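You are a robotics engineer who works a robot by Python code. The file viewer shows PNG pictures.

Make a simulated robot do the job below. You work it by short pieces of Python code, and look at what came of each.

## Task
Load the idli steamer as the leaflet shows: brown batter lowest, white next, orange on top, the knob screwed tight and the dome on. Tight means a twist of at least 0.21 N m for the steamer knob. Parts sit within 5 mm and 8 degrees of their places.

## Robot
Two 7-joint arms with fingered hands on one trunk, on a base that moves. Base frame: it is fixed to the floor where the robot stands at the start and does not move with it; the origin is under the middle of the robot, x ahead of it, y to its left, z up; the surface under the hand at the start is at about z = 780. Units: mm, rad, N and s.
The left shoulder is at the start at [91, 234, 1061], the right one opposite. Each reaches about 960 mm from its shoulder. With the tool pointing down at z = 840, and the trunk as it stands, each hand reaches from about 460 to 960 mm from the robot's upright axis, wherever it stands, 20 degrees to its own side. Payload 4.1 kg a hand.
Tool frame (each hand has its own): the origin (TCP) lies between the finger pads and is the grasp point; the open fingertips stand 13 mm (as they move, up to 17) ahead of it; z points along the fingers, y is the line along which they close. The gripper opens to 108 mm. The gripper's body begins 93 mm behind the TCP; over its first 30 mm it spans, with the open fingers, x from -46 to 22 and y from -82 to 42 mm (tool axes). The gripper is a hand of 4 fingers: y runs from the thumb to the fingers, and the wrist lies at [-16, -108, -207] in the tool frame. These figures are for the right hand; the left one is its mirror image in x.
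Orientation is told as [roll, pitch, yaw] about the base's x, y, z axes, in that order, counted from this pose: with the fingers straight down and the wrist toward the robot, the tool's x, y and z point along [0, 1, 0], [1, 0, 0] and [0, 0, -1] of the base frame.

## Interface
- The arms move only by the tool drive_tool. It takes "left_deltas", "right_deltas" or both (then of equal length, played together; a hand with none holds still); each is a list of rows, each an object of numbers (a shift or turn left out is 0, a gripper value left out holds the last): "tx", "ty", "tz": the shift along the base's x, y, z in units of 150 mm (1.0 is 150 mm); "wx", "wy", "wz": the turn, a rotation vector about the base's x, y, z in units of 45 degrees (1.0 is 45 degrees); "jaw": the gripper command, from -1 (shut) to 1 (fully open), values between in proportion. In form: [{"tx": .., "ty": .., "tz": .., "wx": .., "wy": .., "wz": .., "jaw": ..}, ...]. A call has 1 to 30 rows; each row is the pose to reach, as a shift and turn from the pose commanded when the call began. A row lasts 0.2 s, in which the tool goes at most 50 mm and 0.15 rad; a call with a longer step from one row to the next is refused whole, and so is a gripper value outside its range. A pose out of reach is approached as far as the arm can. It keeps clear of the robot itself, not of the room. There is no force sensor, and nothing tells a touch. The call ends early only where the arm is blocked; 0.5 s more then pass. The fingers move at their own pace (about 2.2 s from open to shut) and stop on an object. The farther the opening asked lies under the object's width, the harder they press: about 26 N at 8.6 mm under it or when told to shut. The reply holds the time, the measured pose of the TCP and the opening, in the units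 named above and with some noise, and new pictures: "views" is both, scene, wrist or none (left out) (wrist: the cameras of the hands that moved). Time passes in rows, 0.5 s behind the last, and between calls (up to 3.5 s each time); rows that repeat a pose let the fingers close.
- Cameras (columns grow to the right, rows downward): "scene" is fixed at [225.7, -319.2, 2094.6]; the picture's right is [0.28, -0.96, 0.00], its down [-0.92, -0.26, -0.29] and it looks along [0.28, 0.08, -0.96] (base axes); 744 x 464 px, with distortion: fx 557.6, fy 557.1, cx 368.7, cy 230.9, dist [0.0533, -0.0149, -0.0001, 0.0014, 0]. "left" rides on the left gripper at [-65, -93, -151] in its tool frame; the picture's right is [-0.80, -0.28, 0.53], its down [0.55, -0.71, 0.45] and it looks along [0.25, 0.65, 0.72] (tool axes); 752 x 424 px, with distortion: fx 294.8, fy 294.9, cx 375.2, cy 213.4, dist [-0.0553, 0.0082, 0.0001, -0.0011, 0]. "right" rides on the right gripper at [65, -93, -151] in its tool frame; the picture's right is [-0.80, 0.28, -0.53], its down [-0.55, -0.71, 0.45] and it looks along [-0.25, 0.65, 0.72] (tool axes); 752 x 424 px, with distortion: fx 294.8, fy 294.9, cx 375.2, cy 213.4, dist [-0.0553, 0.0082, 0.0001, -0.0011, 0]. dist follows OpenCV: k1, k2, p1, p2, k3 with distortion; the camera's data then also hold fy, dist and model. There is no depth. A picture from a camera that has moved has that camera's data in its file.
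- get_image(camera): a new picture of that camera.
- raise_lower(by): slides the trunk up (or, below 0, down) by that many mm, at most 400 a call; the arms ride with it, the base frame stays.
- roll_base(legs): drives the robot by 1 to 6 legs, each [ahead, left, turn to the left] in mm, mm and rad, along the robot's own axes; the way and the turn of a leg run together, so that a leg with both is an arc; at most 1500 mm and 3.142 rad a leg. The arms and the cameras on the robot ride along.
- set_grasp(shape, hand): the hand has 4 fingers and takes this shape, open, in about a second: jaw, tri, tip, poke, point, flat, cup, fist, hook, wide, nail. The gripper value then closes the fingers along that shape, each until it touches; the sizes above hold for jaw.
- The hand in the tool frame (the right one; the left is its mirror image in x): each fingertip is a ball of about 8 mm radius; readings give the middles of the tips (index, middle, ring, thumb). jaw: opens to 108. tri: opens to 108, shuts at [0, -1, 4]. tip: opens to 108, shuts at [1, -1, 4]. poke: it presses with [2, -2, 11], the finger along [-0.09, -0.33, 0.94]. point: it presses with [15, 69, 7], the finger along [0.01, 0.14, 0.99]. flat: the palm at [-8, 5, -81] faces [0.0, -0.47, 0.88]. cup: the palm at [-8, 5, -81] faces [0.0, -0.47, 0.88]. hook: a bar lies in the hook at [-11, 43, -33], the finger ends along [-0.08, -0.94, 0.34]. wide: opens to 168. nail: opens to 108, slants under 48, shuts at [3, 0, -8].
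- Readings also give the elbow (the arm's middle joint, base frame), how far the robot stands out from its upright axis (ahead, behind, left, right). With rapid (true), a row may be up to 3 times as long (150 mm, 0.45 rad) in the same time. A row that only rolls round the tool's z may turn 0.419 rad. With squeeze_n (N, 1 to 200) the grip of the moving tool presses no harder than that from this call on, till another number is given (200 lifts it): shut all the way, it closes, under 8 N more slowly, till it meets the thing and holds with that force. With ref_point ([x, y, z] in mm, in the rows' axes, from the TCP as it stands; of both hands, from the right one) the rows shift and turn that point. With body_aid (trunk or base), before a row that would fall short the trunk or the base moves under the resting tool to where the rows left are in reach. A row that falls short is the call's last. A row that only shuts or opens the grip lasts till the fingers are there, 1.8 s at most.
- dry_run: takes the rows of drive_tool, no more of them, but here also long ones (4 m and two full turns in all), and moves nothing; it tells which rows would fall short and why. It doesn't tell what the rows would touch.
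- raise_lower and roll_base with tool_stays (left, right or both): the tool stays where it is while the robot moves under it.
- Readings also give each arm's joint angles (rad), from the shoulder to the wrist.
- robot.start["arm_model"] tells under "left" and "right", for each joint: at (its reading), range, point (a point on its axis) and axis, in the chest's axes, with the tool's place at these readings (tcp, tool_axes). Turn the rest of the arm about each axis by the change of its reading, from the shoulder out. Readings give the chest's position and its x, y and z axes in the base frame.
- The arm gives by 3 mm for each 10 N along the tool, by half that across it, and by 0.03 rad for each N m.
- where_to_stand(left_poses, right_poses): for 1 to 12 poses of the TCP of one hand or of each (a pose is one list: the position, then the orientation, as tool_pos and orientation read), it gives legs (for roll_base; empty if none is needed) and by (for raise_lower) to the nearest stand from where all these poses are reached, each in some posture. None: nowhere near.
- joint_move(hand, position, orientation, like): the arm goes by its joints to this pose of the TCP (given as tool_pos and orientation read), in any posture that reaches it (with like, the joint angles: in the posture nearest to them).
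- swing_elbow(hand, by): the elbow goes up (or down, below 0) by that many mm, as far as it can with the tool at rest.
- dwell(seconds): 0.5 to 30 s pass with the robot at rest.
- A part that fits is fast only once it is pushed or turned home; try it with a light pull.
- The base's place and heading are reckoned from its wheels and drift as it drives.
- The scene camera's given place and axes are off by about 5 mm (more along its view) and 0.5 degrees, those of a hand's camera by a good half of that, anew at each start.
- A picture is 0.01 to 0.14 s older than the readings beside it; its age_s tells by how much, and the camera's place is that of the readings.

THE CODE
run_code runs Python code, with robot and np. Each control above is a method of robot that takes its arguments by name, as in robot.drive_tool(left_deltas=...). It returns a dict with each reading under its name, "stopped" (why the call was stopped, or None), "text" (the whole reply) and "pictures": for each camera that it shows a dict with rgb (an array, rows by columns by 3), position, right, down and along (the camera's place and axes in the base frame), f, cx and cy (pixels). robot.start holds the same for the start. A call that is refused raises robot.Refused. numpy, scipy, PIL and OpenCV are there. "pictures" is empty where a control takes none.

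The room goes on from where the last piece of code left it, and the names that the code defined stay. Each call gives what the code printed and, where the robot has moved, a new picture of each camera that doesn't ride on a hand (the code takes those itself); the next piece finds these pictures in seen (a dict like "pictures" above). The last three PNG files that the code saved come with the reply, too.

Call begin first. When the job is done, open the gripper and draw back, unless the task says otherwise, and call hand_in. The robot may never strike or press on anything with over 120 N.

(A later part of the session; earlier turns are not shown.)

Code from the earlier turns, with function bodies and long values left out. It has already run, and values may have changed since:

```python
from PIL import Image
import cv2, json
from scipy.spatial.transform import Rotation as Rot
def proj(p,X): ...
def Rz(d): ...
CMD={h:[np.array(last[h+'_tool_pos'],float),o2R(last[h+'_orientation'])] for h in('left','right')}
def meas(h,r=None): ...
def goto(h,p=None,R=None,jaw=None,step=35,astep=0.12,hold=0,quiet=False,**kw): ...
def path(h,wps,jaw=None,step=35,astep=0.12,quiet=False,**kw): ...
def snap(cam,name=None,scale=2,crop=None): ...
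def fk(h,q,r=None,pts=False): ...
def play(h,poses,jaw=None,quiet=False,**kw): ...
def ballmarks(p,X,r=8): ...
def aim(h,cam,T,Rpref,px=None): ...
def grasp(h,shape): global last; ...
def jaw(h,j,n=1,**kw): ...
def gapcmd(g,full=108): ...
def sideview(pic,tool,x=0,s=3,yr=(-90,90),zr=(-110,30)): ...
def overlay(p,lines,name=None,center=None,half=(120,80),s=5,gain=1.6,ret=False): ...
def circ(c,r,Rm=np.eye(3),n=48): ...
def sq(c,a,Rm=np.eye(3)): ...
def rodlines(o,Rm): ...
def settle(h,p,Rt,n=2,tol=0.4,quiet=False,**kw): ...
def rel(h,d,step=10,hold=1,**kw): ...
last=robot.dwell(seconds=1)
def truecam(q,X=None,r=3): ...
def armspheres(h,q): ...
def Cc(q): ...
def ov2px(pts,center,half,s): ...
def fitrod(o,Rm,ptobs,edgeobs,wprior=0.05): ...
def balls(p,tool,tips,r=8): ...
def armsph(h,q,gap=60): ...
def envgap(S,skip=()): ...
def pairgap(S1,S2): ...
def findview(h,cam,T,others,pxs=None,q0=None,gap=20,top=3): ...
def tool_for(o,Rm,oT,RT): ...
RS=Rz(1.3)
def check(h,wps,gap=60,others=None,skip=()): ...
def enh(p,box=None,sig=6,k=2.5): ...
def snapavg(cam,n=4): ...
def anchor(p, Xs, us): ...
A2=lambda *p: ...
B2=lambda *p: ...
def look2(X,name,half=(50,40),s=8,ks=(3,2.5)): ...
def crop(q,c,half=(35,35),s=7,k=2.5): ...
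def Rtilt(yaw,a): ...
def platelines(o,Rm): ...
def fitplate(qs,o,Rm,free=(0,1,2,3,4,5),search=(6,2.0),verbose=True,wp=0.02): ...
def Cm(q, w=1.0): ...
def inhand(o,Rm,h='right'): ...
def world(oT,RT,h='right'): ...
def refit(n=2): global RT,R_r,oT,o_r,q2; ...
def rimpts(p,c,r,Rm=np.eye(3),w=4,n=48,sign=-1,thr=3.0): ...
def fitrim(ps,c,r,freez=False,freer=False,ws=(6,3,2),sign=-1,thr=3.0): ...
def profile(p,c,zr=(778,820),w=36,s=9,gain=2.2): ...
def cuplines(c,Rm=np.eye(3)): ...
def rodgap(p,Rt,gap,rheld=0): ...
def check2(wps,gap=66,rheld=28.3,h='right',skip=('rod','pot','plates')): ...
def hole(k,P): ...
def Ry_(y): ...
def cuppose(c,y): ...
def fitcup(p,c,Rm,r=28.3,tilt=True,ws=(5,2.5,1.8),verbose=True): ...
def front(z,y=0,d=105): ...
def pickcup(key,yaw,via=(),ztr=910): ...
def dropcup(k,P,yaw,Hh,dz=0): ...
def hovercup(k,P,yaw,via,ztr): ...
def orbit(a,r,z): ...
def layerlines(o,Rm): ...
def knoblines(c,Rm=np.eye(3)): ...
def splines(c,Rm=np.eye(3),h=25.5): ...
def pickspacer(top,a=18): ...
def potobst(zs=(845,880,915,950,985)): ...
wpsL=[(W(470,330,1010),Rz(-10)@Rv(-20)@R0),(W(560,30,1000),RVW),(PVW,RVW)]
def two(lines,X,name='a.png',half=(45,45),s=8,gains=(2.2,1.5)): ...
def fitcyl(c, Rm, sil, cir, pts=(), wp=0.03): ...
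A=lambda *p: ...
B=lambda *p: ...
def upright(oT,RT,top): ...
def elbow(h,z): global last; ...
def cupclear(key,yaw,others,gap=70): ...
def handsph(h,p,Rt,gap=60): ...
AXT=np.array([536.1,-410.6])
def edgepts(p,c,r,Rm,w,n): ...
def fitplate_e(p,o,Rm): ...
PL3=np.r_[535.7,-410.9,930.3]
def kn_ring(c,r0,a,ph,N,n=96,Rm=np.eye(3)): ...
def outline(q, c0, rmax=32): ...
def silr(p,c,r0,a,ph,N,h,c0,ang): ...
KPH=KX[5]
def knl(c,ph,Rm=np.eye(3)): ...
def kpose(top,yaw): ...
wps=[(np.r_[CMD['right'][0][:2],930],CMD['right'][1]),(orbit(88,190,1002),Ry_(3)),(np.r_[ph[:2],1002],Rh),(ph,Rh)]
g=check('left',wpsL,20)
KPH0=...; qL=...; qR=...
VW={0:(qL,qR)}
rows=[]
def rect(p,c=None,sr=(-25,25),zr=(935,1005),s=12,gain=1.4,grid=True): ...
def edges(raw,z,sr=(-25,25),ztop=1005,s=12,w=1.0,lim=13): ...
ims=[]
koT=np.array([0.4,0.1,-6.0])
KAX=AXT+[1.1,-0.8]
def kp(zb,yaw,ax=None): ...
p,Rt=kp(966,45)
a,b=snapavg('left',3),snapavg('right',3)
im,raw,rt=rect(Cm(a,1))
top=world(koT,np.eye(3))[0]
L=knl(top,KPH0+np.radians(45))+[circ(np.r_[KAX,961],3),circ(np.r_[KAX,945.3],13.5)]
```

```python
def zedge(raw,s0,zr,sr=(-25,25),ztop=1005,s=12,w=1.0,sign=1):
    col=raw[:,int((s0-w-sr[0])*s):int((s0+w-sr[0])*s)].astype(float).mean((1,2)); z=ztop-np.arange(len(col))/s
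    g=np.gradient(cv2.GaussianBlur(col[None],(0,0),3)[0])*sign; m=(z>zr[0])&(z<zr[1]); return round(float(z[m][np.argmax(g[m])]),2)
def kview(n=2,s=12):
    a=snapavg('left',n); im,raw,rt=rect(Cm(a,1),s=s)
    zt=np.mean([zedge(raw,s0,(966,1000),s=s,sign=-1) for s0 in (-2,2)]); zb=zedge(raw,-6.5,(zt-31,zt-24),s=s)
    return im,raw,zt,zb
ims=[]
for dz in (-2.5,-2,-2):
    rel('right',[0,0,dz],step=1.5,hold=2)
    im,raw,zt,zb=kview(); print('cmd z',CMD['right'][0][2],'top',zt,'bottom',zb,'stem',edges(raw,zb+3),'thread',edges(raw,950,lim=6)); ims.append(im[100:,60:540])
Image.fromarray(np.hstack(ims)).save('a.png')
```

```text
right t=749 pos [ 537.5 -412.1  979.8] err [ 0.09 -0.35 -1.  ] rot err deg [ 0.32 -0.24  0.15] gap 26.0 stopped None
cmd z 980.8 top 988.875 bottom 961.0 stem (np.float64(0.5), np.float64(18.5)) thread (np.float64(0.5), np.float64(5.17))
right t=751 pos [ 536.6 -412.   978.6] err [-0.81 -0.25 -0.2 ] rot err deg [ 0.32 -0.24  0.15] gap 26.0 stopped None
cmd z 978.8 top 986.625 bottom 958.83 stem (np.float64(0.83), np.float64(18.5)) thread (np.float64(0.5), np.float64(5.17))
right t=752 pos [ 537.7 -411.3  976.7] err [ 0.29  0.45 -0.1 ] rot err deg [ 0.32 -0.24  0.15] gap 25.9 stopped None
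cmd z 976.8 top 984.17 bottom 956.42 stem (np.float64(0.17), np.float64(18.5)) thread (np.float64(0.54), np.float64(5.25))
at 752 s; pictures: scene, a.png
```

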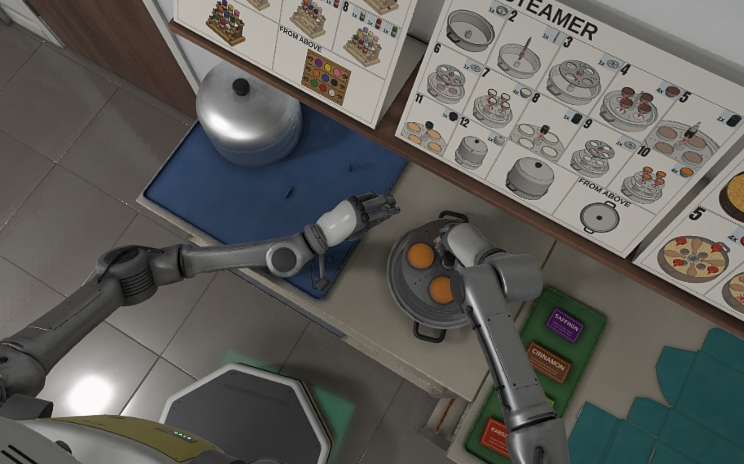

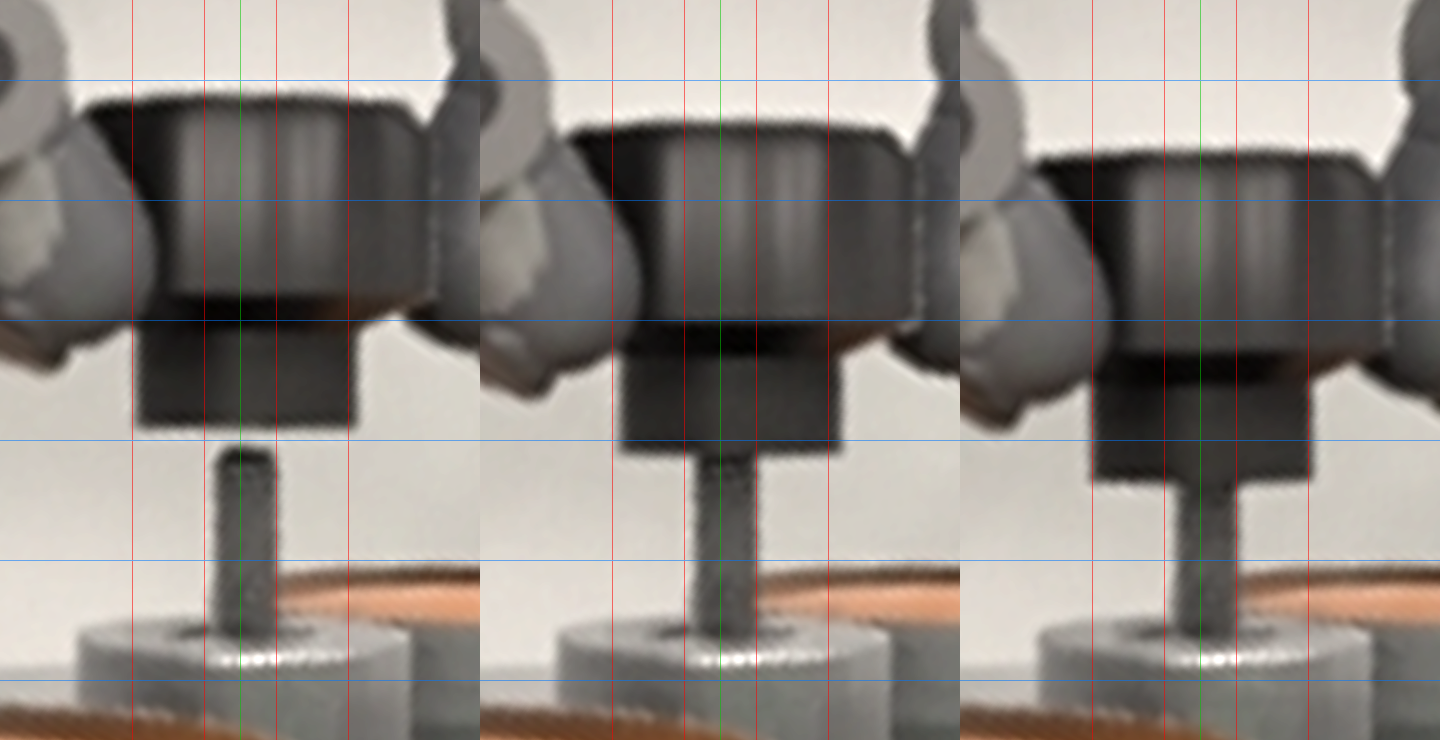

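```python
ims=[]; prev=zb
for i in range(7):
    rel('right',[0,0,-1.5],step=1.5,hold=2,quiet=True)
    im,raw,zt,zb=kview(); print('cmd z %.1f'%CMD['right'][0][2],'top',zt,'bottom',zb,'lag %.1f'%(zt-CMD['right'][0][2]-7.8),'stem',edges(raw,zb+3),'thread',edges(raw,946.5,lim=6)); ims.append(im[100:,60:540])
    if zt-CMD['right'][0][2]-7.8>1.2: break
Image.fromarray(np.hstack(ims[-3:])).save('a.png')
```

```text
cmd z 975.3 top 982.875 bottom 955.08 lag -0.2 stem (np.float64(0.46), np.float64(18.58)) thread (np.float64(0.42), np.float64(5.5))
cmd z 973.8 top 981.33 bottom 953.75 lag -0.3 stem (np.float64(0.71), np.float64(18.58)) thread (np.float64(0.42), np.float64(5.5))
cmd z 972.3 top 979.42 bottom 951.83 lag -0.7 stem (np.float64(0.17), np.float64(18.5)) thread (np.float64(0.62), np.float64(5.25))
cmd z 970.8 top 977.875 bottom 950.5 lag -0.7 stem (np.float64(0.54), np.float64(18.58)) thread (np.float64(0.62), np.float64(5.25))
cmd z 969.3 top 975.71 bottom 948.42 lag -1.4 stem (np.float64(-0.08), np.float64(18.5)) thread (np.float64(0.17), np.float64(5.33))
cmd z 967.8 top 975.17 bottom 947.83 lag -0.4 stem (np.float64(0.21), np.float64(18.42)) thread (np.float64(0.25), np.float64(5.33))
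cmd z 966.3 top 974.29 bottom 946.92 lag 0.2 stem (np.float64(0.04), np.float64(18.42)) thread (np.float64(0.0), np.float64(5.67))
at 760 s; pictures: scene, a.png
```

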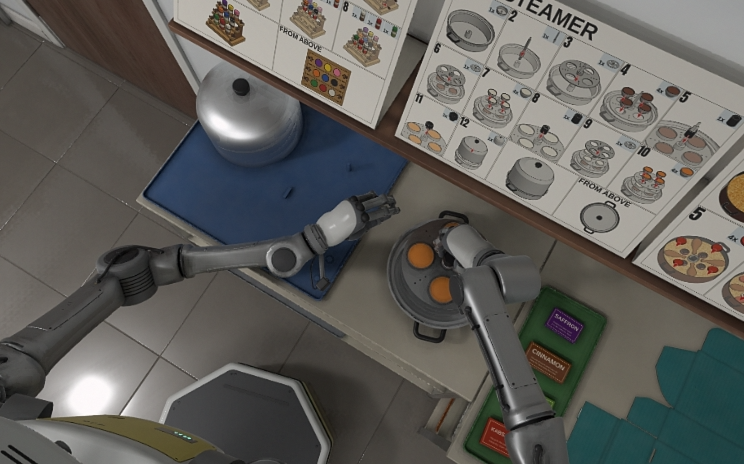

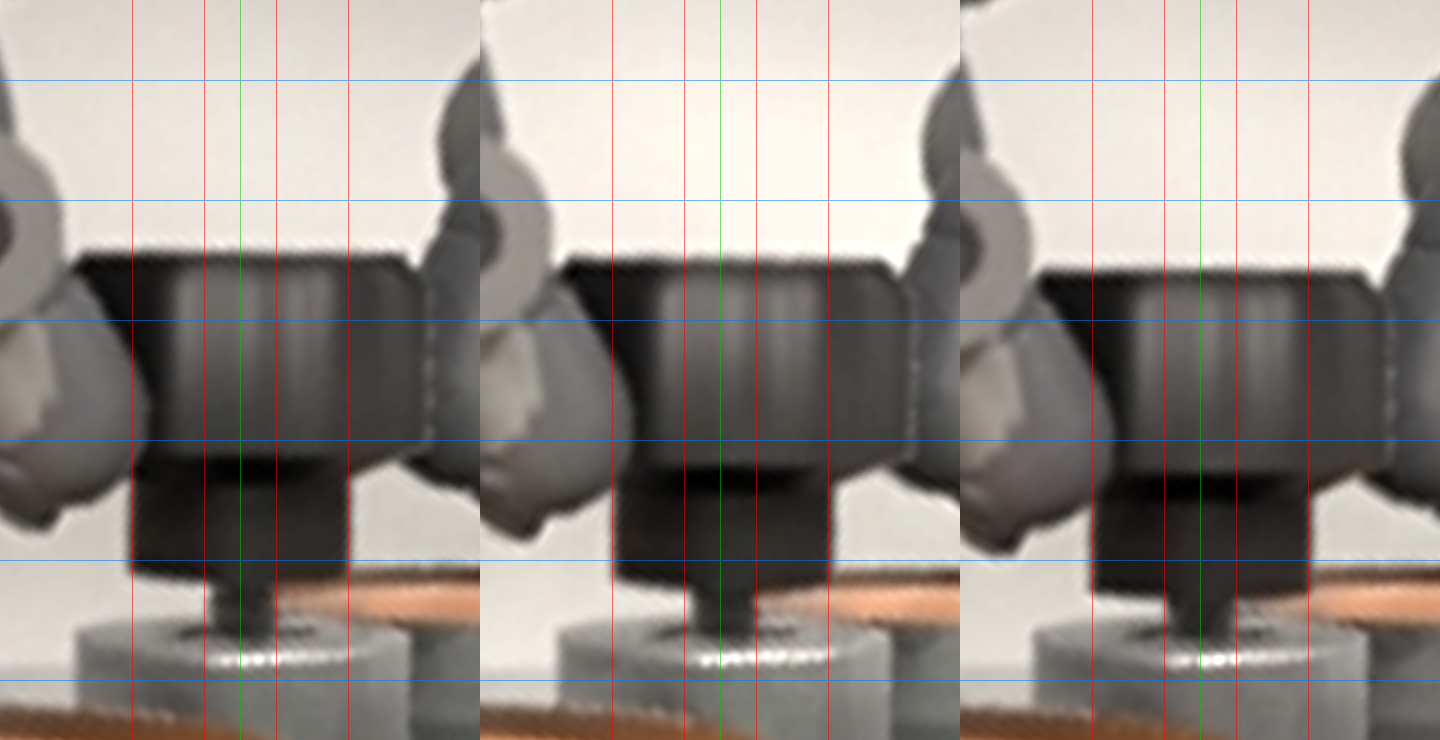

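```python
ims=[]
for i in range(2):
    rel('right',[0,0,-1.2],step=1.5,hold=2,quiet=True)
    im,raw,zt,zb=kview(); print('cmd z %.1f'%CMD['right'][0][2],'top',zt,'bottom',zb,'lag %.1f'%(zt-CMD['right'][0][2]-7.0),'stem',edges(raw,zb+3),last['right_tool_pos'] if 'right_tool_pos' in last else None); ims.append(im[100:,60:540])
    if zt-CMD['right'][0][2]-7.0>1.8: break
Image.fromarray(np.hstack(ims[-3:])).save('a.png'); print(list(last.keys()))
```

```text
cmd z 965.1 top 974.08 bottom 946.75 lag 2.0 stem (np.float64(-0.21), np.float64(18.42)) [537.8, -412.3, 965.9]
['stopped', 'text', 'clock', 'left_tool_pos', 'left_orientation', 'left_finger_gap', 'left_shape', 'left_fingertips', 'left_joint angles', 'left_elbow', 'right_tool_pos', 'right_orientation', 'right_finger_gap', 'right_shape', 'right_fingertips', 'right_joint angles', 'right_elbow', "right joints allow a turn about the tool's z of", 'trunk travel left (down, up)', 'robot x, y, heading', 'stands out', 'chest position', 'chest axes', 'pictures']
at 761 s; pictures: scene, a.png
```

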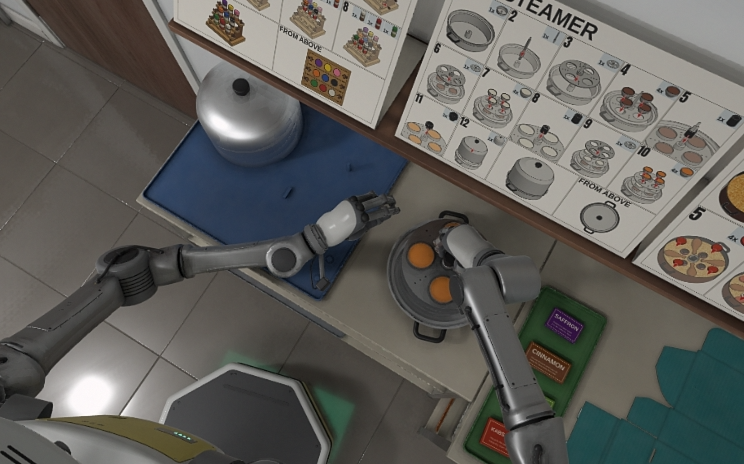

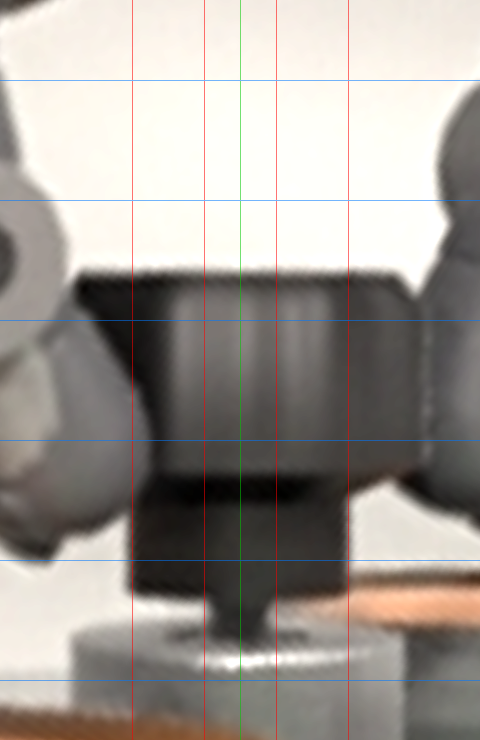

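```python
def kax(yaw): return AXT+np.array([np.interp(yaw,[-55,0,45],[0.1,0.5,0.9]),np.interp(yaw,[-55,0,45],[0.1,-0.3,-0.8])])
def kq(z,yaw):
    Rt=Ry_(yaw); return np.r_[kax(yaw)-(Rt@koT)[:2],z],Rt
def yawof(R): return np.degrees(np.arctan2(R[1,1],R[0,1]))
def turn(y1,z1=None,step=7,hold=1,quiet=True,**kw):
    y0=yawof(CMD['right'][1]); z0=CMD['right'][0][2]; z1=z0 if z1 is None else z1
    n=max(1,int(np.ceil(abs(y1-y0)/step))); ps=[kq(z0+(z1-z0)*t,y0+(y1-y0)*t) for t in np.arange(1,n+1)/n]
    return play('right',ps+[ps[-1]]*hold,quiet=quiet,**kw)
print(yawof(CMD['right'][1]), last["right joints allow a turn about the tool's z of"])
print(check2([kq(965,y) for y in (20,0,-25,-55)],26,0))
ims=[]
for y in (12,-20,-55):
    turn(y,965.3,quiet=False)
    im,raw,zt,zb=kview(); print(y,'top',zt,'bottom',zb,'stem',edges(raw,zb+2)); ims.append(im[100:,60:540])
Image.fromarray(np.hstack(ims[-3:])).save('a.png')
q=snap('right'); Image.fromarray(np.clip(q['rgb']*1.5,0,255).astype('u1')).save('b.png')
o,Rm=fitplate([Cm(q,0.6)],PL3,RS,search=(8,4,2))
print(last['right_joint angles'],last["right joints allow a turn about the tool's z of"])
```

```text
45.00000000000001 [2.793, -2.967]
rod 9 shelf 58 dome 363 arm-env 106 other 65 | every row is in reach
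True
right t=762 pos [ 537.3 -412.2  966. ] err [ 0.61 -0.75  0.7 ] rot err deg [-0.09 -0.14 -0.14] gap 25.6 stopped None
12 top 973.96 bottom 946.58 stem (np.float64(-0.08), np.float64(18.33))
right t=764 pos [ 536.2 -411.8  966.4] err [-0.02 -0.7   1.1 ] rot err deg [ 0.3  -0.17  0.12] gap 25.7 stopped None
-20 top 973.915 bottom 946.5 stem (np.float64(-0.0), np.float64(18.33))
right t=766 pos [ 535.4 -409.3  965.6] err [-0.41  1.35  0.3 ] rot err deg [-0.15 -0.18  0.11] gap 25.6 stopped None
-55 top 979.75 bottom 954.17 stem (np.float64(1.0), np.float64(15.0))
plate [ 535.97 -408.72  930.67] [-0.16  0.4   0.69] n 8 rms 0.37
[0.967, 1.407, -1.133, 2.192, 0.855, -1.642, 2.004] [1.047, -4.712]
at 766 s; pictures: scene, a.png, b.png
```

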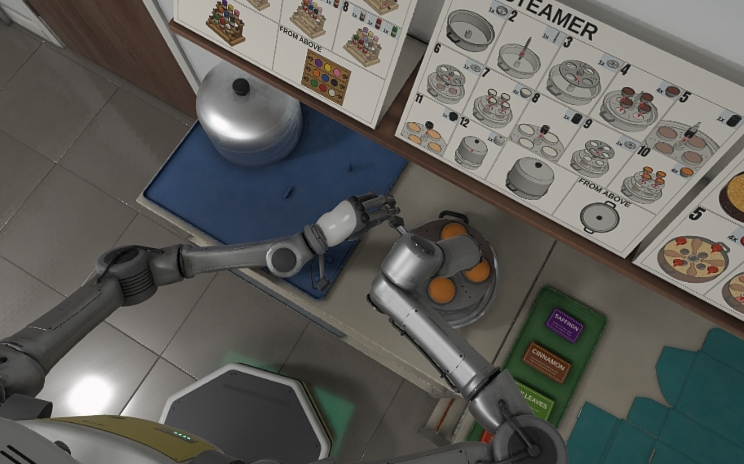

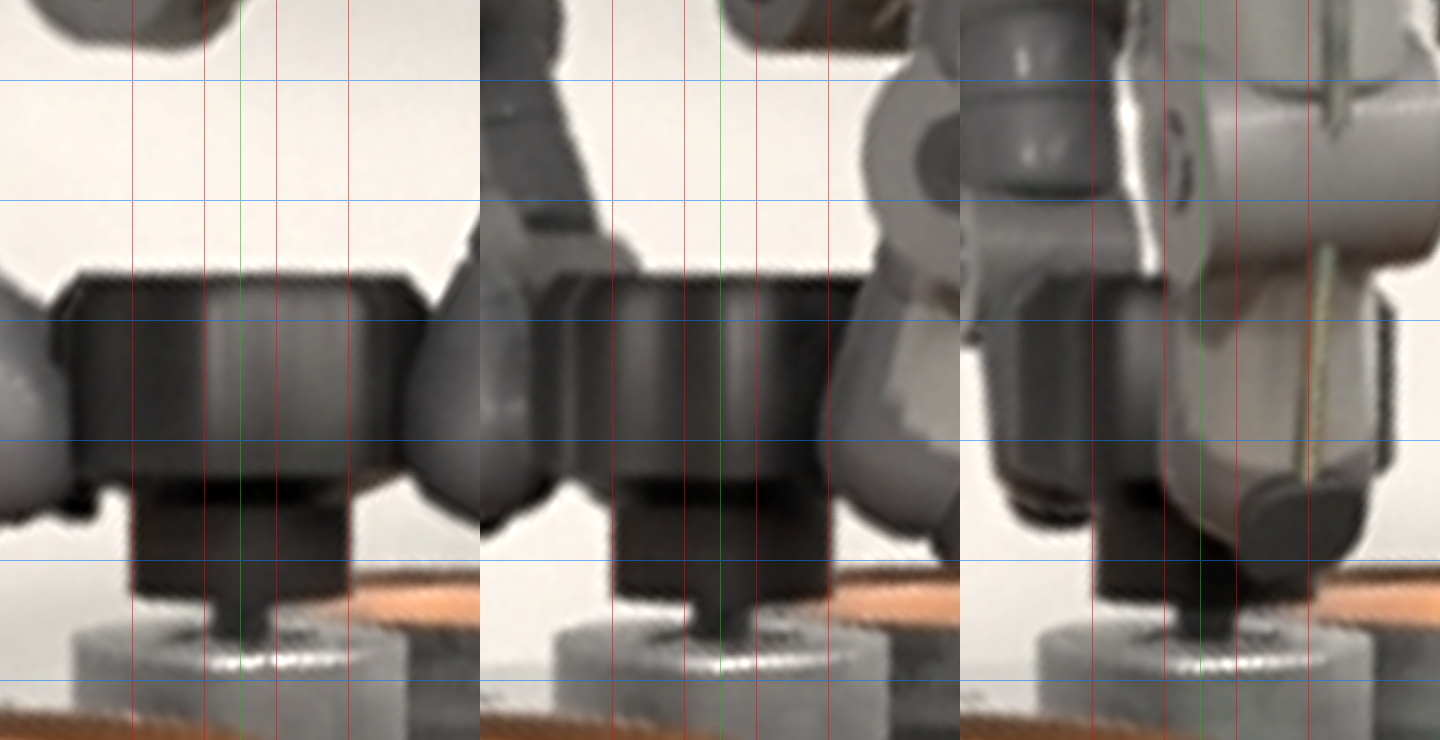

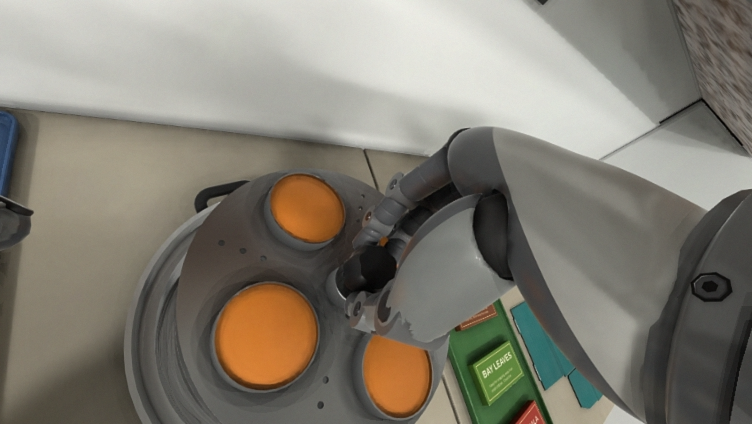

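```python
def hubgap(raw,s=12):
    zb=np.mean([zedge(raw,s0,(943.5,950),s=s,w=0.8) for s0 in (-6.5,)]); return zb
LOG=[]
def regrip(z,y0=35,sq=12):
    jaw_('right',gapcmd(43),2)
    turn(y0,z,step=12,hold=1)
    im,raw,zt,zb=kview()
    return im,raw,zt,zb
def jaw_(h,j,n=1,**kw): play(h,[(CMD[h][0],CMD[h][1],j)]*n,quiet=True,**kw)
def stroke(z,y0=35,y1=-55,sq=12):
    im,raw,zt,zb=regrip(z,y0)
    jaw_('right',-1,2,squeeze_n=sq); g0=last['right_finger_gap']
    turn(y1,z-0.3,step=9,hold=2); g1=last['right_finger_gap']
    e=yawof(meas('right')[1])-y1
    q=snap('right'); o,Rm=fitplate([Cm(q,0.6)],PL3,RS,search=(8,4,2),verbose=False); py=Rot.from_matrix(Rm).as_euler('xyz',degrees=True)
    print('before: top %.2f bottom %.2f stem'%(zt,zb),edges(raw,zb+2),'gap',g0,g1,'yaw lag %.2f'%e,'plate',o.round(1),py.round(1)); LOG.append((zt,zb))
    return im,q,py
ims=[]
for i in range(3):
    im,q,py=stroke(965.8-0.25*i); ims.append(im[100:,60:540])
    if abs(py[2]-1)>4: break
Image.fromarray(np.hstack(ims[-3:])).save('a.png')
Image.fromarray(np.clip(q['rgb']*1.5,0,255).astype('u1')).save('b.png')
```

```text
before: top 973.83 bottom 946.50 stem (np.float64(0.42), np.float64(18.33)) gap 23.5 22.7 yaw lag 0.23 plate [ 536.3 -408.4  931.9] [-0.7  0.2 -0.2]
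before: top 973.54 bottom 946.25 stem (np.float64(0.54), np.float64(18.25)) gap 25.1 22.9 yaw lag -0.12 plate [ 536.4 -409.5  931.8] [-0.1  0.4 -0.8]
before: top 973.25 bottom 945.92 stem (np.float64(0.54), np.float64(18.42)) gap 22.8 23.2 yaw lag 0.11 plate [ 536.3 -409.7  931.9] [-0.9  1.  -2.1]
at 792 s; pictures: scene, a.png, b.png
```

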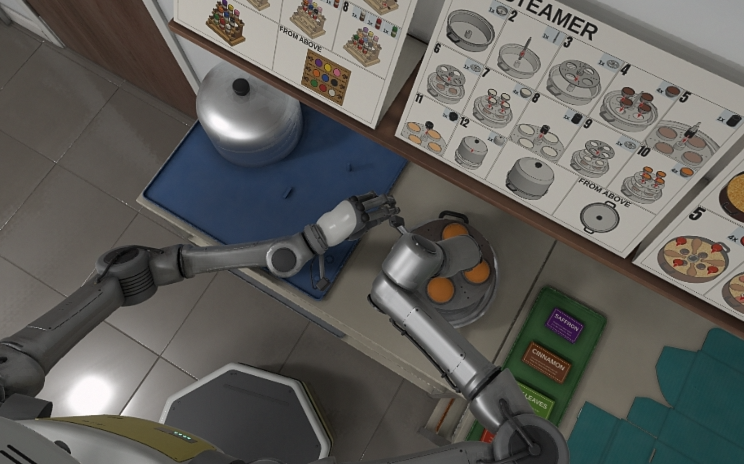

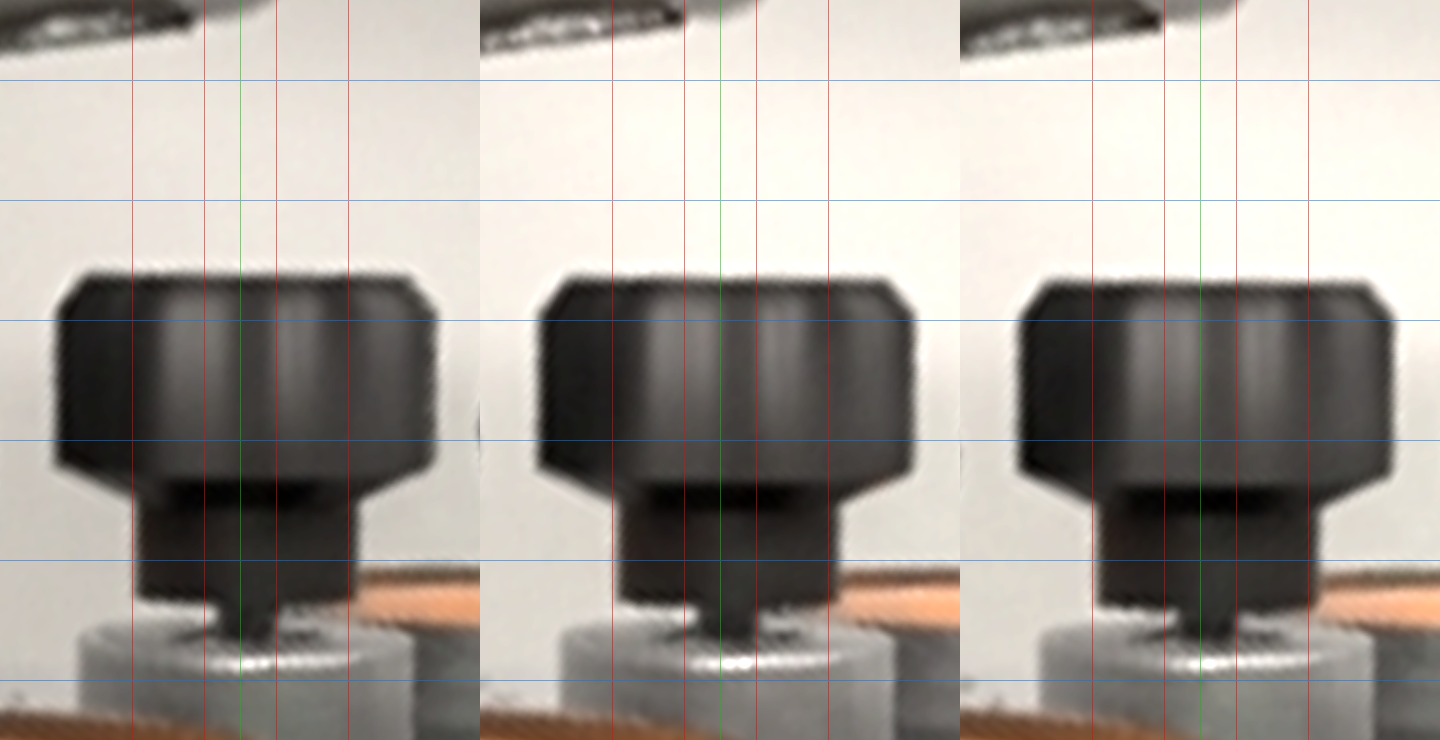

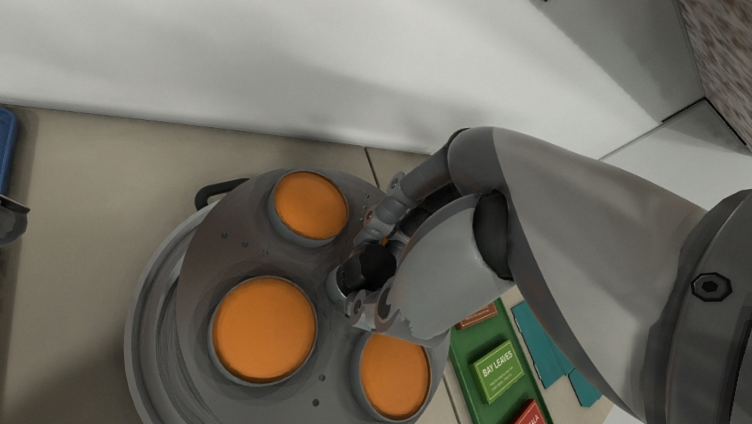

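```python
ims=[]
for i in range(4):
    im,q,py=stroke(965.2-0.3*i); ims.append(im[100:,60:540])
    if abs(py[2]-1.3)>6: break
Image.fromarray(np.hstack(ims[-3:])).save('a.png')
Image.fromarray(np.clip(q['rgb']*1.5,0,255).astype('u1')).save('b.png')
```

```text
before: top 973.21 bottom 946.00 stem (np.float64(0.88), np.float64(18.42)) gap 24.1 25.0 yaw lag 0.23 plate [ 536.4 -409.6  932.4] [ 0.   0.4 -2.1]
before: top 972.75 bottom 945.50 stem (np.float64(0.63), np.float64(18.42)) gap 25.3 22.5 yaw lag 0.28 plate [ 533.2 -390.3  933.9] [ 16.1 -30.7  -5.6]
at 808 s; pictures: scene, a.png, b.png
```

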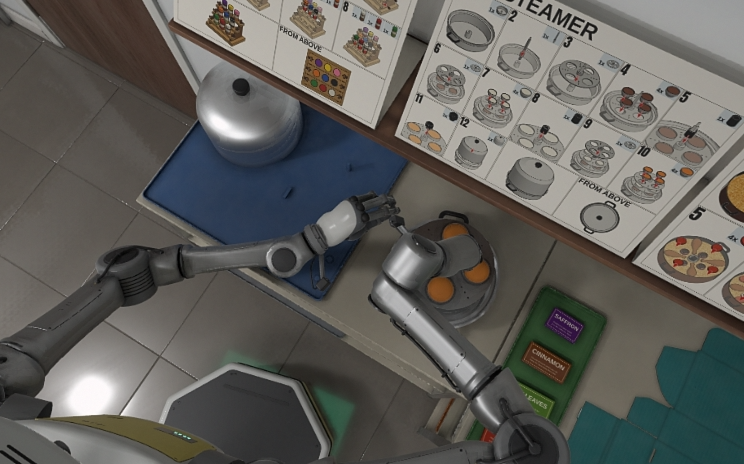

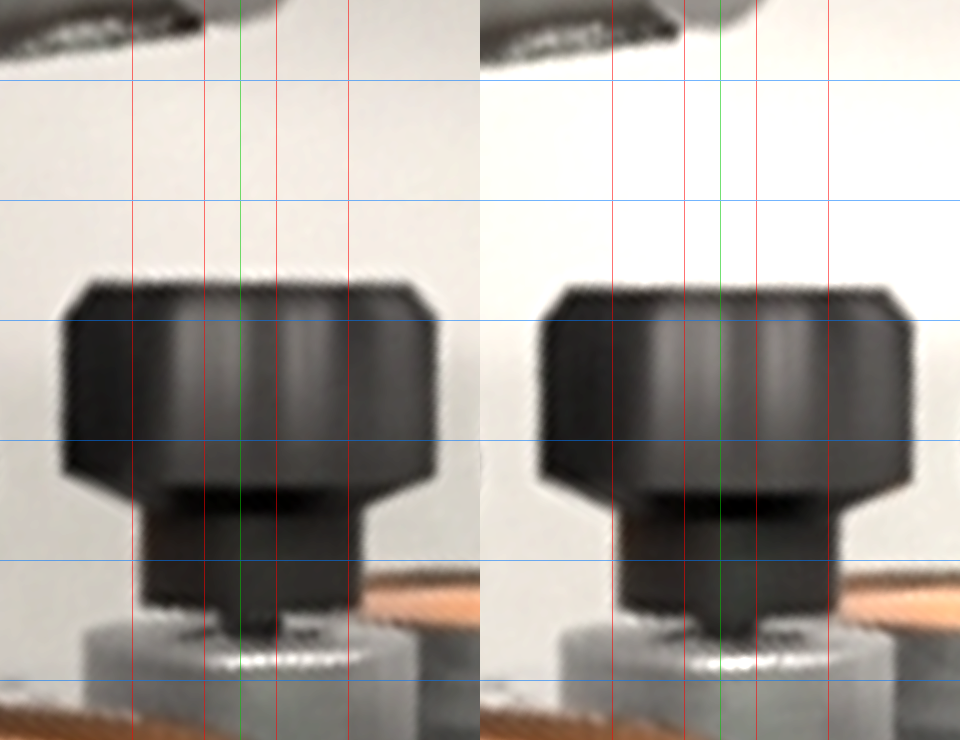

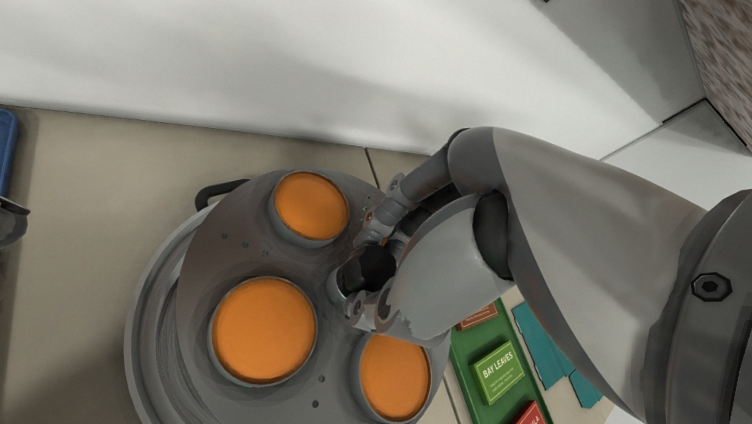

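```python
PO,PR=np.array([536.3,-409.6,931.9]),Rz(-2.1)
def stroke(z,y0=35,y1=-55,sq=12):
    im,raw,zt,zb=regrip(z,y0)
    jaw_('right',-1,2,squeeze_n=sq); g0=last['right_finger_gap']
    turn(y1,z-0.3,step=9,hold=2); g1=last['right_finger_gap']
    e=yawof(meas('right')[1])-y1
    q=snapavg('right',2); o,Rm=fitplate([Cm(q,0.6)],PO,PR,search=(5,3,2),verbose=False,wp=0.1); py=Rot.from_matrix(Rm).as_euler('xyz',degrees=True)
    print('before: top %.2f bottom %.2f stem'%(zt,zb),edges(raw,zb+2),'gap',g0,g1,'yaw lag %.2f'%e,'plate',o.round(1),py.round(1)); LOG.append((zt,zb))
    return im,q,py
ims=[]
for i in range(3):
    im,q,py=stroke(964.7-0.3*i); ims.append(im[100:,60:540])
    if abs(py[2]+2)>3: break
Image.fromarray(np.hstack(ims[-3:])).save('a.png')
Image.fromarray(np.clip(q['rgb']*1.5,0,255).astype('u1')).save('b.png')
```

```text
before: top 972.62 bottom 945.33 stem (np.float64(0.79), np.float64(18.42)) gap 21.6 20.4 yaw lag 0.17 plate [ 536.3 -408.8  931.8] [-0.1  0.1 -2.2]
before: top 972.34 bottom 944.92 stem (np.float64(0.71), np.float64(18.42)) gap 24.2 21.8 yaw lag 0.17 plate [ 537.1 -408.4  931.4] [-0.4  1.  -1.5]
before: top 972.38 bottom 945.00 stem (np.float64(0.75), np.float64(18.5)) gap 24.7 24.6 yaw lag 0.11 plate [ 536.7 -408.9  931.9] [-0.8  1.7 -2. ]
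at 833 s; pictures: scene, a.png, b.png
```

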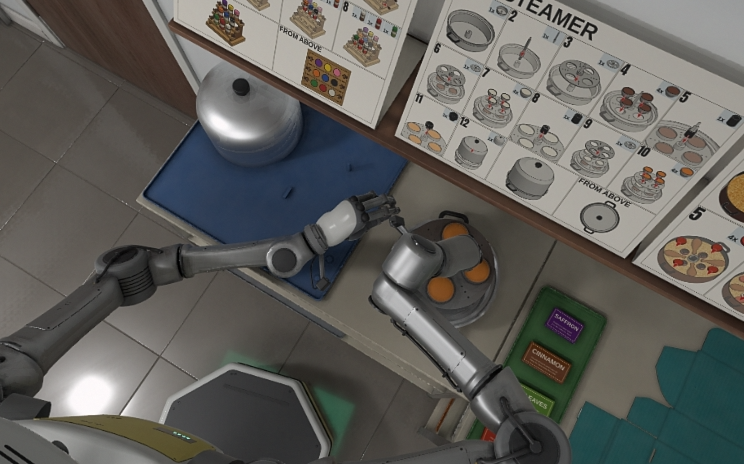

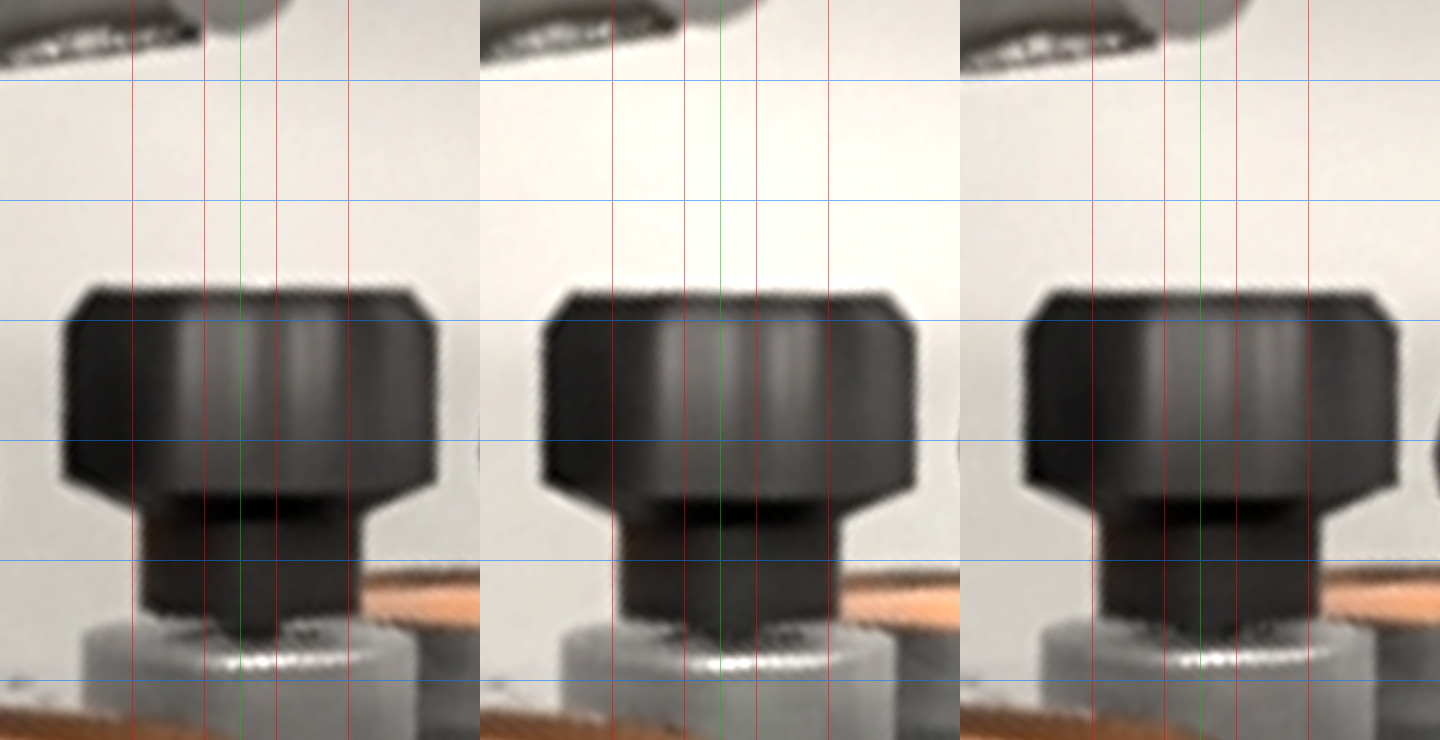

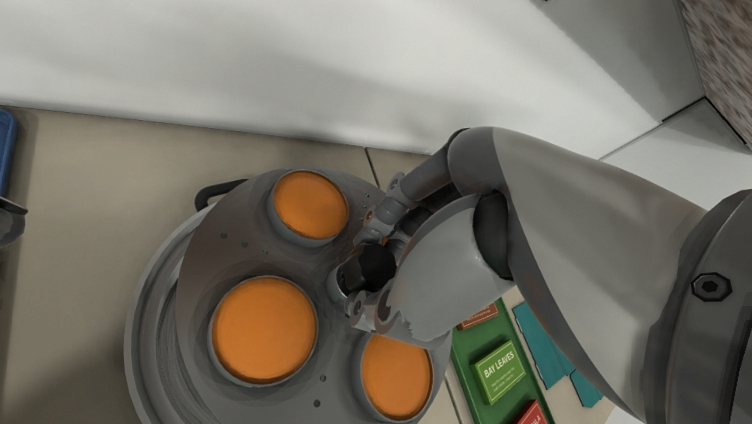

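```python
def readn(n=8,h='right'):
    global last
    J=[];O=[];P=[];F=[]
    for i in range(n):
        last=robot.dwell(seconds=0.5); J.append(last[h+'_joint angles']); O.append(last[h+'_orientation']); P.append(last[h+'_tool_pos']); F.append(last[h+'_fingertips'])
    J=np.array(J); Y=[yawof(fk(h,j)[1]) for j in J]
    return dict(J=J,O=np.array(O),P=np.array(P),F=np.array(F),Y=np.array(Y))
np.set_printoptions(precision=3,suppress=True)
r0=readn(6); print(r0['J'],r0['O'],r0['Y'],r0['F'].mean(0)); print(last['text'])
jaw_('right',gapcmd(43),2)
r1=readn(6); print(r1['J'],r1['O'],r1['Y'])
```

```text
[[ 1.056  1.428 -1.267  2.189  0.866 -1.581  2.046]
 [ 1.056  1.428 -1.267  2.189  0.866 -1.581  2.046]
 [ 1.054  1.428 -1.267  2.19   0.864 -1.581  2.047]
 [ 1.054  1.428 -1.267  2.19   0.864 -1.583  2.047]
 [ 1.054  1.428 -1.267  2.19   0.864 -1.583  2.047]
 [ 1.054  1.428 -1.267  2.19   0.864 -1.581  2.047]] [[ 0.002 -0.001 -0.958]
 [ 0.002  0.001 -0.958]
 [ 0.002 -0.001 -0.958]
 [ 0.002 -0.001 -0.958]
 [ 0.002 -0.001 -0.958]
 [ 0.002 -0.001 -0.958]] [-54.941 -54.941 -54.935 -54.997 -54.997 -54.935] [[ 10.117  20.15    4.033]
 [ -8.7    17.8     4.   ]
 [-26.9    -4.1   -71.1  ]
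 [ -1.5   -20.9     3.5  ]]
clock: 836.4
left_tool_pos: [596.6, -263.0, 985.7]
left_orientation: [-0.13, -1.093, -0.685]
left_finger_gap: 15.4
left_shape: tri
left_fingertips: [[-9.3, 14.3, 3.8], [10.0, 15.1, 4.0], [27.6, -6.8, -60.2], [0.1, -16.7, 2.1]]
left_joint angles: [0.843, 0.098, -1.082, 1.278, -1.255, -0.429, 2.066]
left_elbow: [320.6, 227.7, 953.5]
right_tool_pos: [536.1, -410.6, 963.1]
right_orientation: [0.002, -0.001, -0.958]
right_finger_gap: 24.8
right_shape: tri
right_fingertips: [[10.1, 20.4, 4.0], [-8.7, 17.8, 4.0], [-26.9, -4.1, -71.1], [-1.5, -20.9, 3.5]]
right_joint angles: [1.054, 1.428, -1.267, 2.19, 0.864, -1.581, 2.047]
right_elbow: [209.2, -559.4, 1229.8]
trunk travel left (down, up): [-707.0, 233.0]
robot x, y, heading: [-50.5, 18.9, 0.005]
stands out: [676.0, 289.0, 304.0, 659.0]
chest position: [-45.8, 17.7, 1201.0]
chest axes: [[1.0, -0.0004, -0.0039], [0.0004, 1.0, 0.0023], [0.0039, -0.0023, 1.0]]
[[ 1.054  1.428 -1.267  2.19   0.866 -1.583  2.047]
 [ 1.054  1.428 -1.267  2.19   0.866 -1.583  2.047]
 [ 1.054  1.428 -1.267  2.19   0.866 -1.583  2.047]
 [ 1.054  1.428 -1.267  2.19   0.866 -1.583  2.047]
 [ 1.054  1.428 -1.267  2.19   0.866 -1.583  2.047]
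 [ 1.054  1.428 -1.267  2.19   0.866 -1.583  2.047]] [[ 0.002  0.001 -0.958]
 [ 0.001  0.003 -0.961]
 [ 0.003  0.003 -0.959]
 [ 0.003  0.003 -0.959]
 [ 0.003  0.003 -0.959]
 [ 0.003  0.003 -0.959]] [-55.027 -55.027 -55.027 -55.027 -55.027 -55.027]
at 841 s; pictures: scene
```

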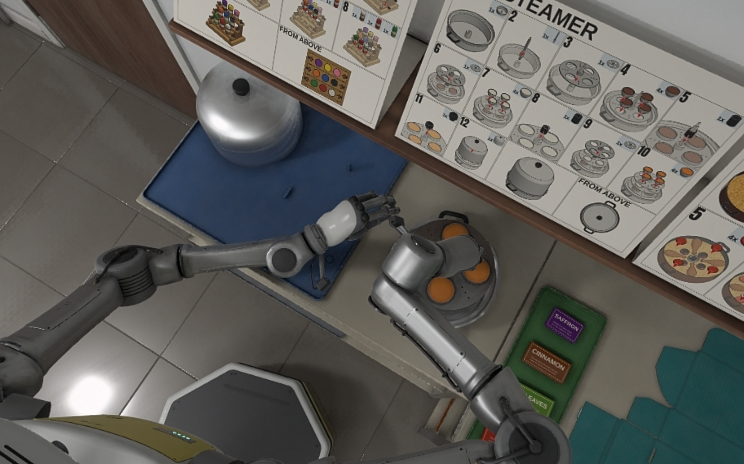

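```python
def lag():
    y=yawof(CMD['right'][1]); a=np.degrees(last['right_orientation'][2])-y; b=yawof(fk('right',last['right_joint angles'])[1])-y; return a,b
def leftshift(a,b,box=(640,170,752,330)):
    x0,y0,x1,y1=box; A=a['rgb'][y0:y1,x0:x1].mean(2).astype('f4'); B=b['rgb'][y0:y1,x0:x1].mean(2).astype('f4')
    w=cv2.createHanningWindow((x1-x0,y1-y0),cv2.CV_32F); return np.array(cv2.phaseCorrelate(A/A.mean(),B/B.mean(),w)[0])
def fine(z,sq,y0=35,y1=-55,step=7.5,stop=0.42):
    im,raw,zt,zb=regrip(z,y0); print('top',zt,'bottom',zb)
    jaw_('right',-1,2,squeeze_n=sq); a0=snapavg('left',2); print('gap',last['right_finger_gap'],'lag %.2f %.2f'%lag())
    for y in np.arange(y0-step,y1-0.1,-step):
        turn(y,z,step=step,hold=1); a=snap('left'); s=leftshift(a0,a,(640,200,752,300)); l=lag()
        print('%.1f lag %.2f %.2f'%(y,*l),'gap',last['right_finger_gap'],'tips x',[t[0] for t in np.array(last['right_fingertips'])[[0,1,3]].tolist()],'stack shift px',s.round(1))
        if min(l)>stop or np.linalg.norm(s)>5: print('STOP'); break
    return im,a0,a
im,a0,a=fine(963.8,18)
im2,raw,zt,zb=kview()
Image.fromarray(np.hstack([im[100:,60:540],im2[100:,60:540]])).save('a.png'); Image.fromarray(np.vstack([a0['rgb'],a['rgb']])).save('b.png')
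```

```text
top 971.875 bottom 944.5
gap 25.8 lag 0.01 -0.09
27.5 lag -0.17 -0.10 gap 24.1 tips x [10.3, -8.8, -1.3] stack shift px [-0.9  0.8]
20.0 lag 0.34 0.34 gap 24.7 tips x [9.0, -9.6, -0.7] stack shift px [-1.5  0.8]
12.5 lag 0.11 0.06 gap 24.7 tips x [9.0, -9.6, -0.7] stack shift px [-1.5  0.8]
5.0 lag 0.16 0.06 gap 25.0 tips x [9.0, -9.6, -0.7] stack shift px [-1.9  0.8]
-2.5 lag -0.14 -0.04 gap 25.3 tips x [9.0, -9.6, -0.7] stack shift px [-2.5  1. ]
-10.0 lag 0.15 0.23 gap 24.6 tips x [9.0, -9.6, -0.7] stack shift px [-1.8  0.8]
-17.5 lag 0.25 0.10 gap 24.1 tips x [9.0, -9.9, -0.7] stack shift px [-1.4  1.2]
-25.0 lag 0.08 0.02 gap 24.6 tips x [9.0, -9.9, -0.7] stack shift px [-1.2  1. ]
-32.5 lag -0.04 -0.08 gap 24.6 tips x [9.0, -9.9, -0.7] stack shift px [-2.3  0.9]
-40.0 lag -0.05 0.00 gap 24.5 tips x [9.0, -9.9, -0.7] stack shift px [-1.3  0.9]
-47.5 lag 0.00 -0.01 gap 24.1 tips x [9.0, -9.9, -0.7] stack shift px [-2.   0.6]
-55.0 lag -0.00 -0.05 gap 24.6 tips x [9.0, -9.9, -0.7] stack shift px [-2.7  1.1]
at 856 s; pictures: scene, a.png, b.png
```

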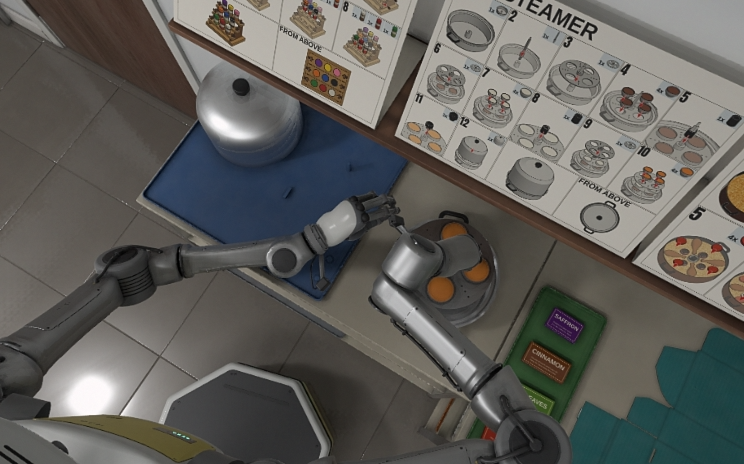

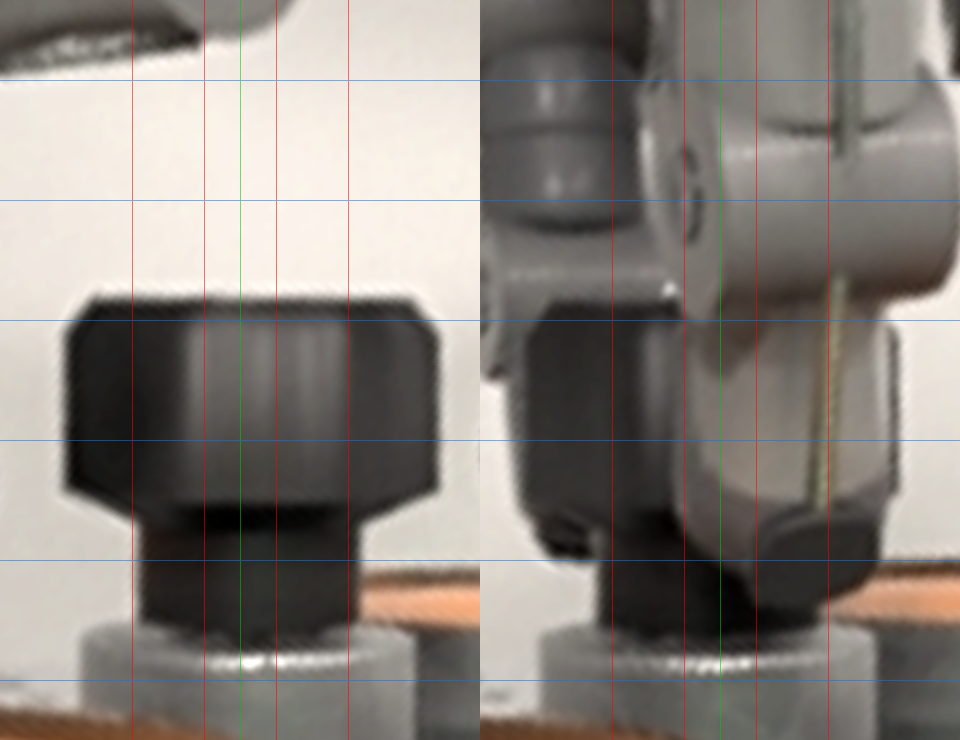

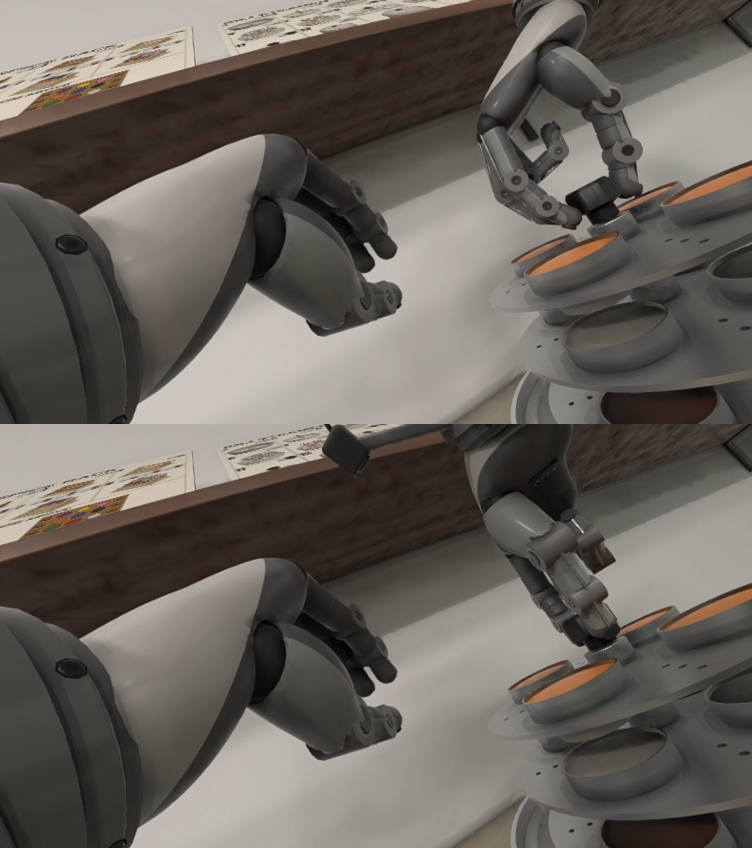

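```python
im,a0,a=fine(963.6,18)
im2,raw,zt,zb=kview()
Image.fromarray(np.hstack([im[100:,60:540],im2[100:,60:540]])).save('a.png')
```

```text
top 971.295 bottom 944.08
gap 23.7 lag -0.11 -0.19
27.5 lag 0.23 0.28 gap 22.8 tips x [9.0, -8.6, -0.1] stack shift px [-0.4  0.7]
20.0 lag 0.17 0.07 gap 22.9 tips x [9.0, -8.6, -0.1] stack shift px [-2.   1.4]
12.5 lag 0.16 0.03 gap 23.0 tips x [9.0, -10.3, -0.1] stack shift px [-2.2  1.7]
5.0 lag 0.04 0.07 gap 22.9 tips x [9.0, -10.3, -0.1] stack shift px [-2.   1.6]
-2.5 lag 0.15 0.14 gap 22.9 tips x [9.0, -10.3, -0.1] stack shift px [-3.1  2. ]
-10.0 lag 0.03 0.11 gap 22.9 tips x [9.0, -10.3, -0.1] stack shift px [-3.4  2.2]
-17.5 lag -0.09 -0.07 gap 22.9 tips x [9.0, -10.3, -0.1] stack shift px [-3.   2.2]
-25.0 lag 0.25 0.44 gap 22.9 tips x [9.0, -10.3, -0.1] stack shift px [-2.3  2.4]
-32.5 lag -0.10 -0.05 gap 22.2 tips x [9.9, -9.3, -0.1] stack shift px [-2.3  2.4]
-40.0 lag 0.01 0.06 gap 22.5 tips x [9.9, -9.3, -0.1] stack shift px [-2.8  2.4]
-47.5 lag 0.06 0.09 gap 22.5 tips x [9.9, -7.8, -0.1] stack shift px [-2.9  2.5]
-55.0 lag 0.11 0.22 gap 22.5 tips x [9.9, -7.8, -0.1] stack shift px [-3.7  2.3]
at 873 s; pictures: scene, a.png
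```

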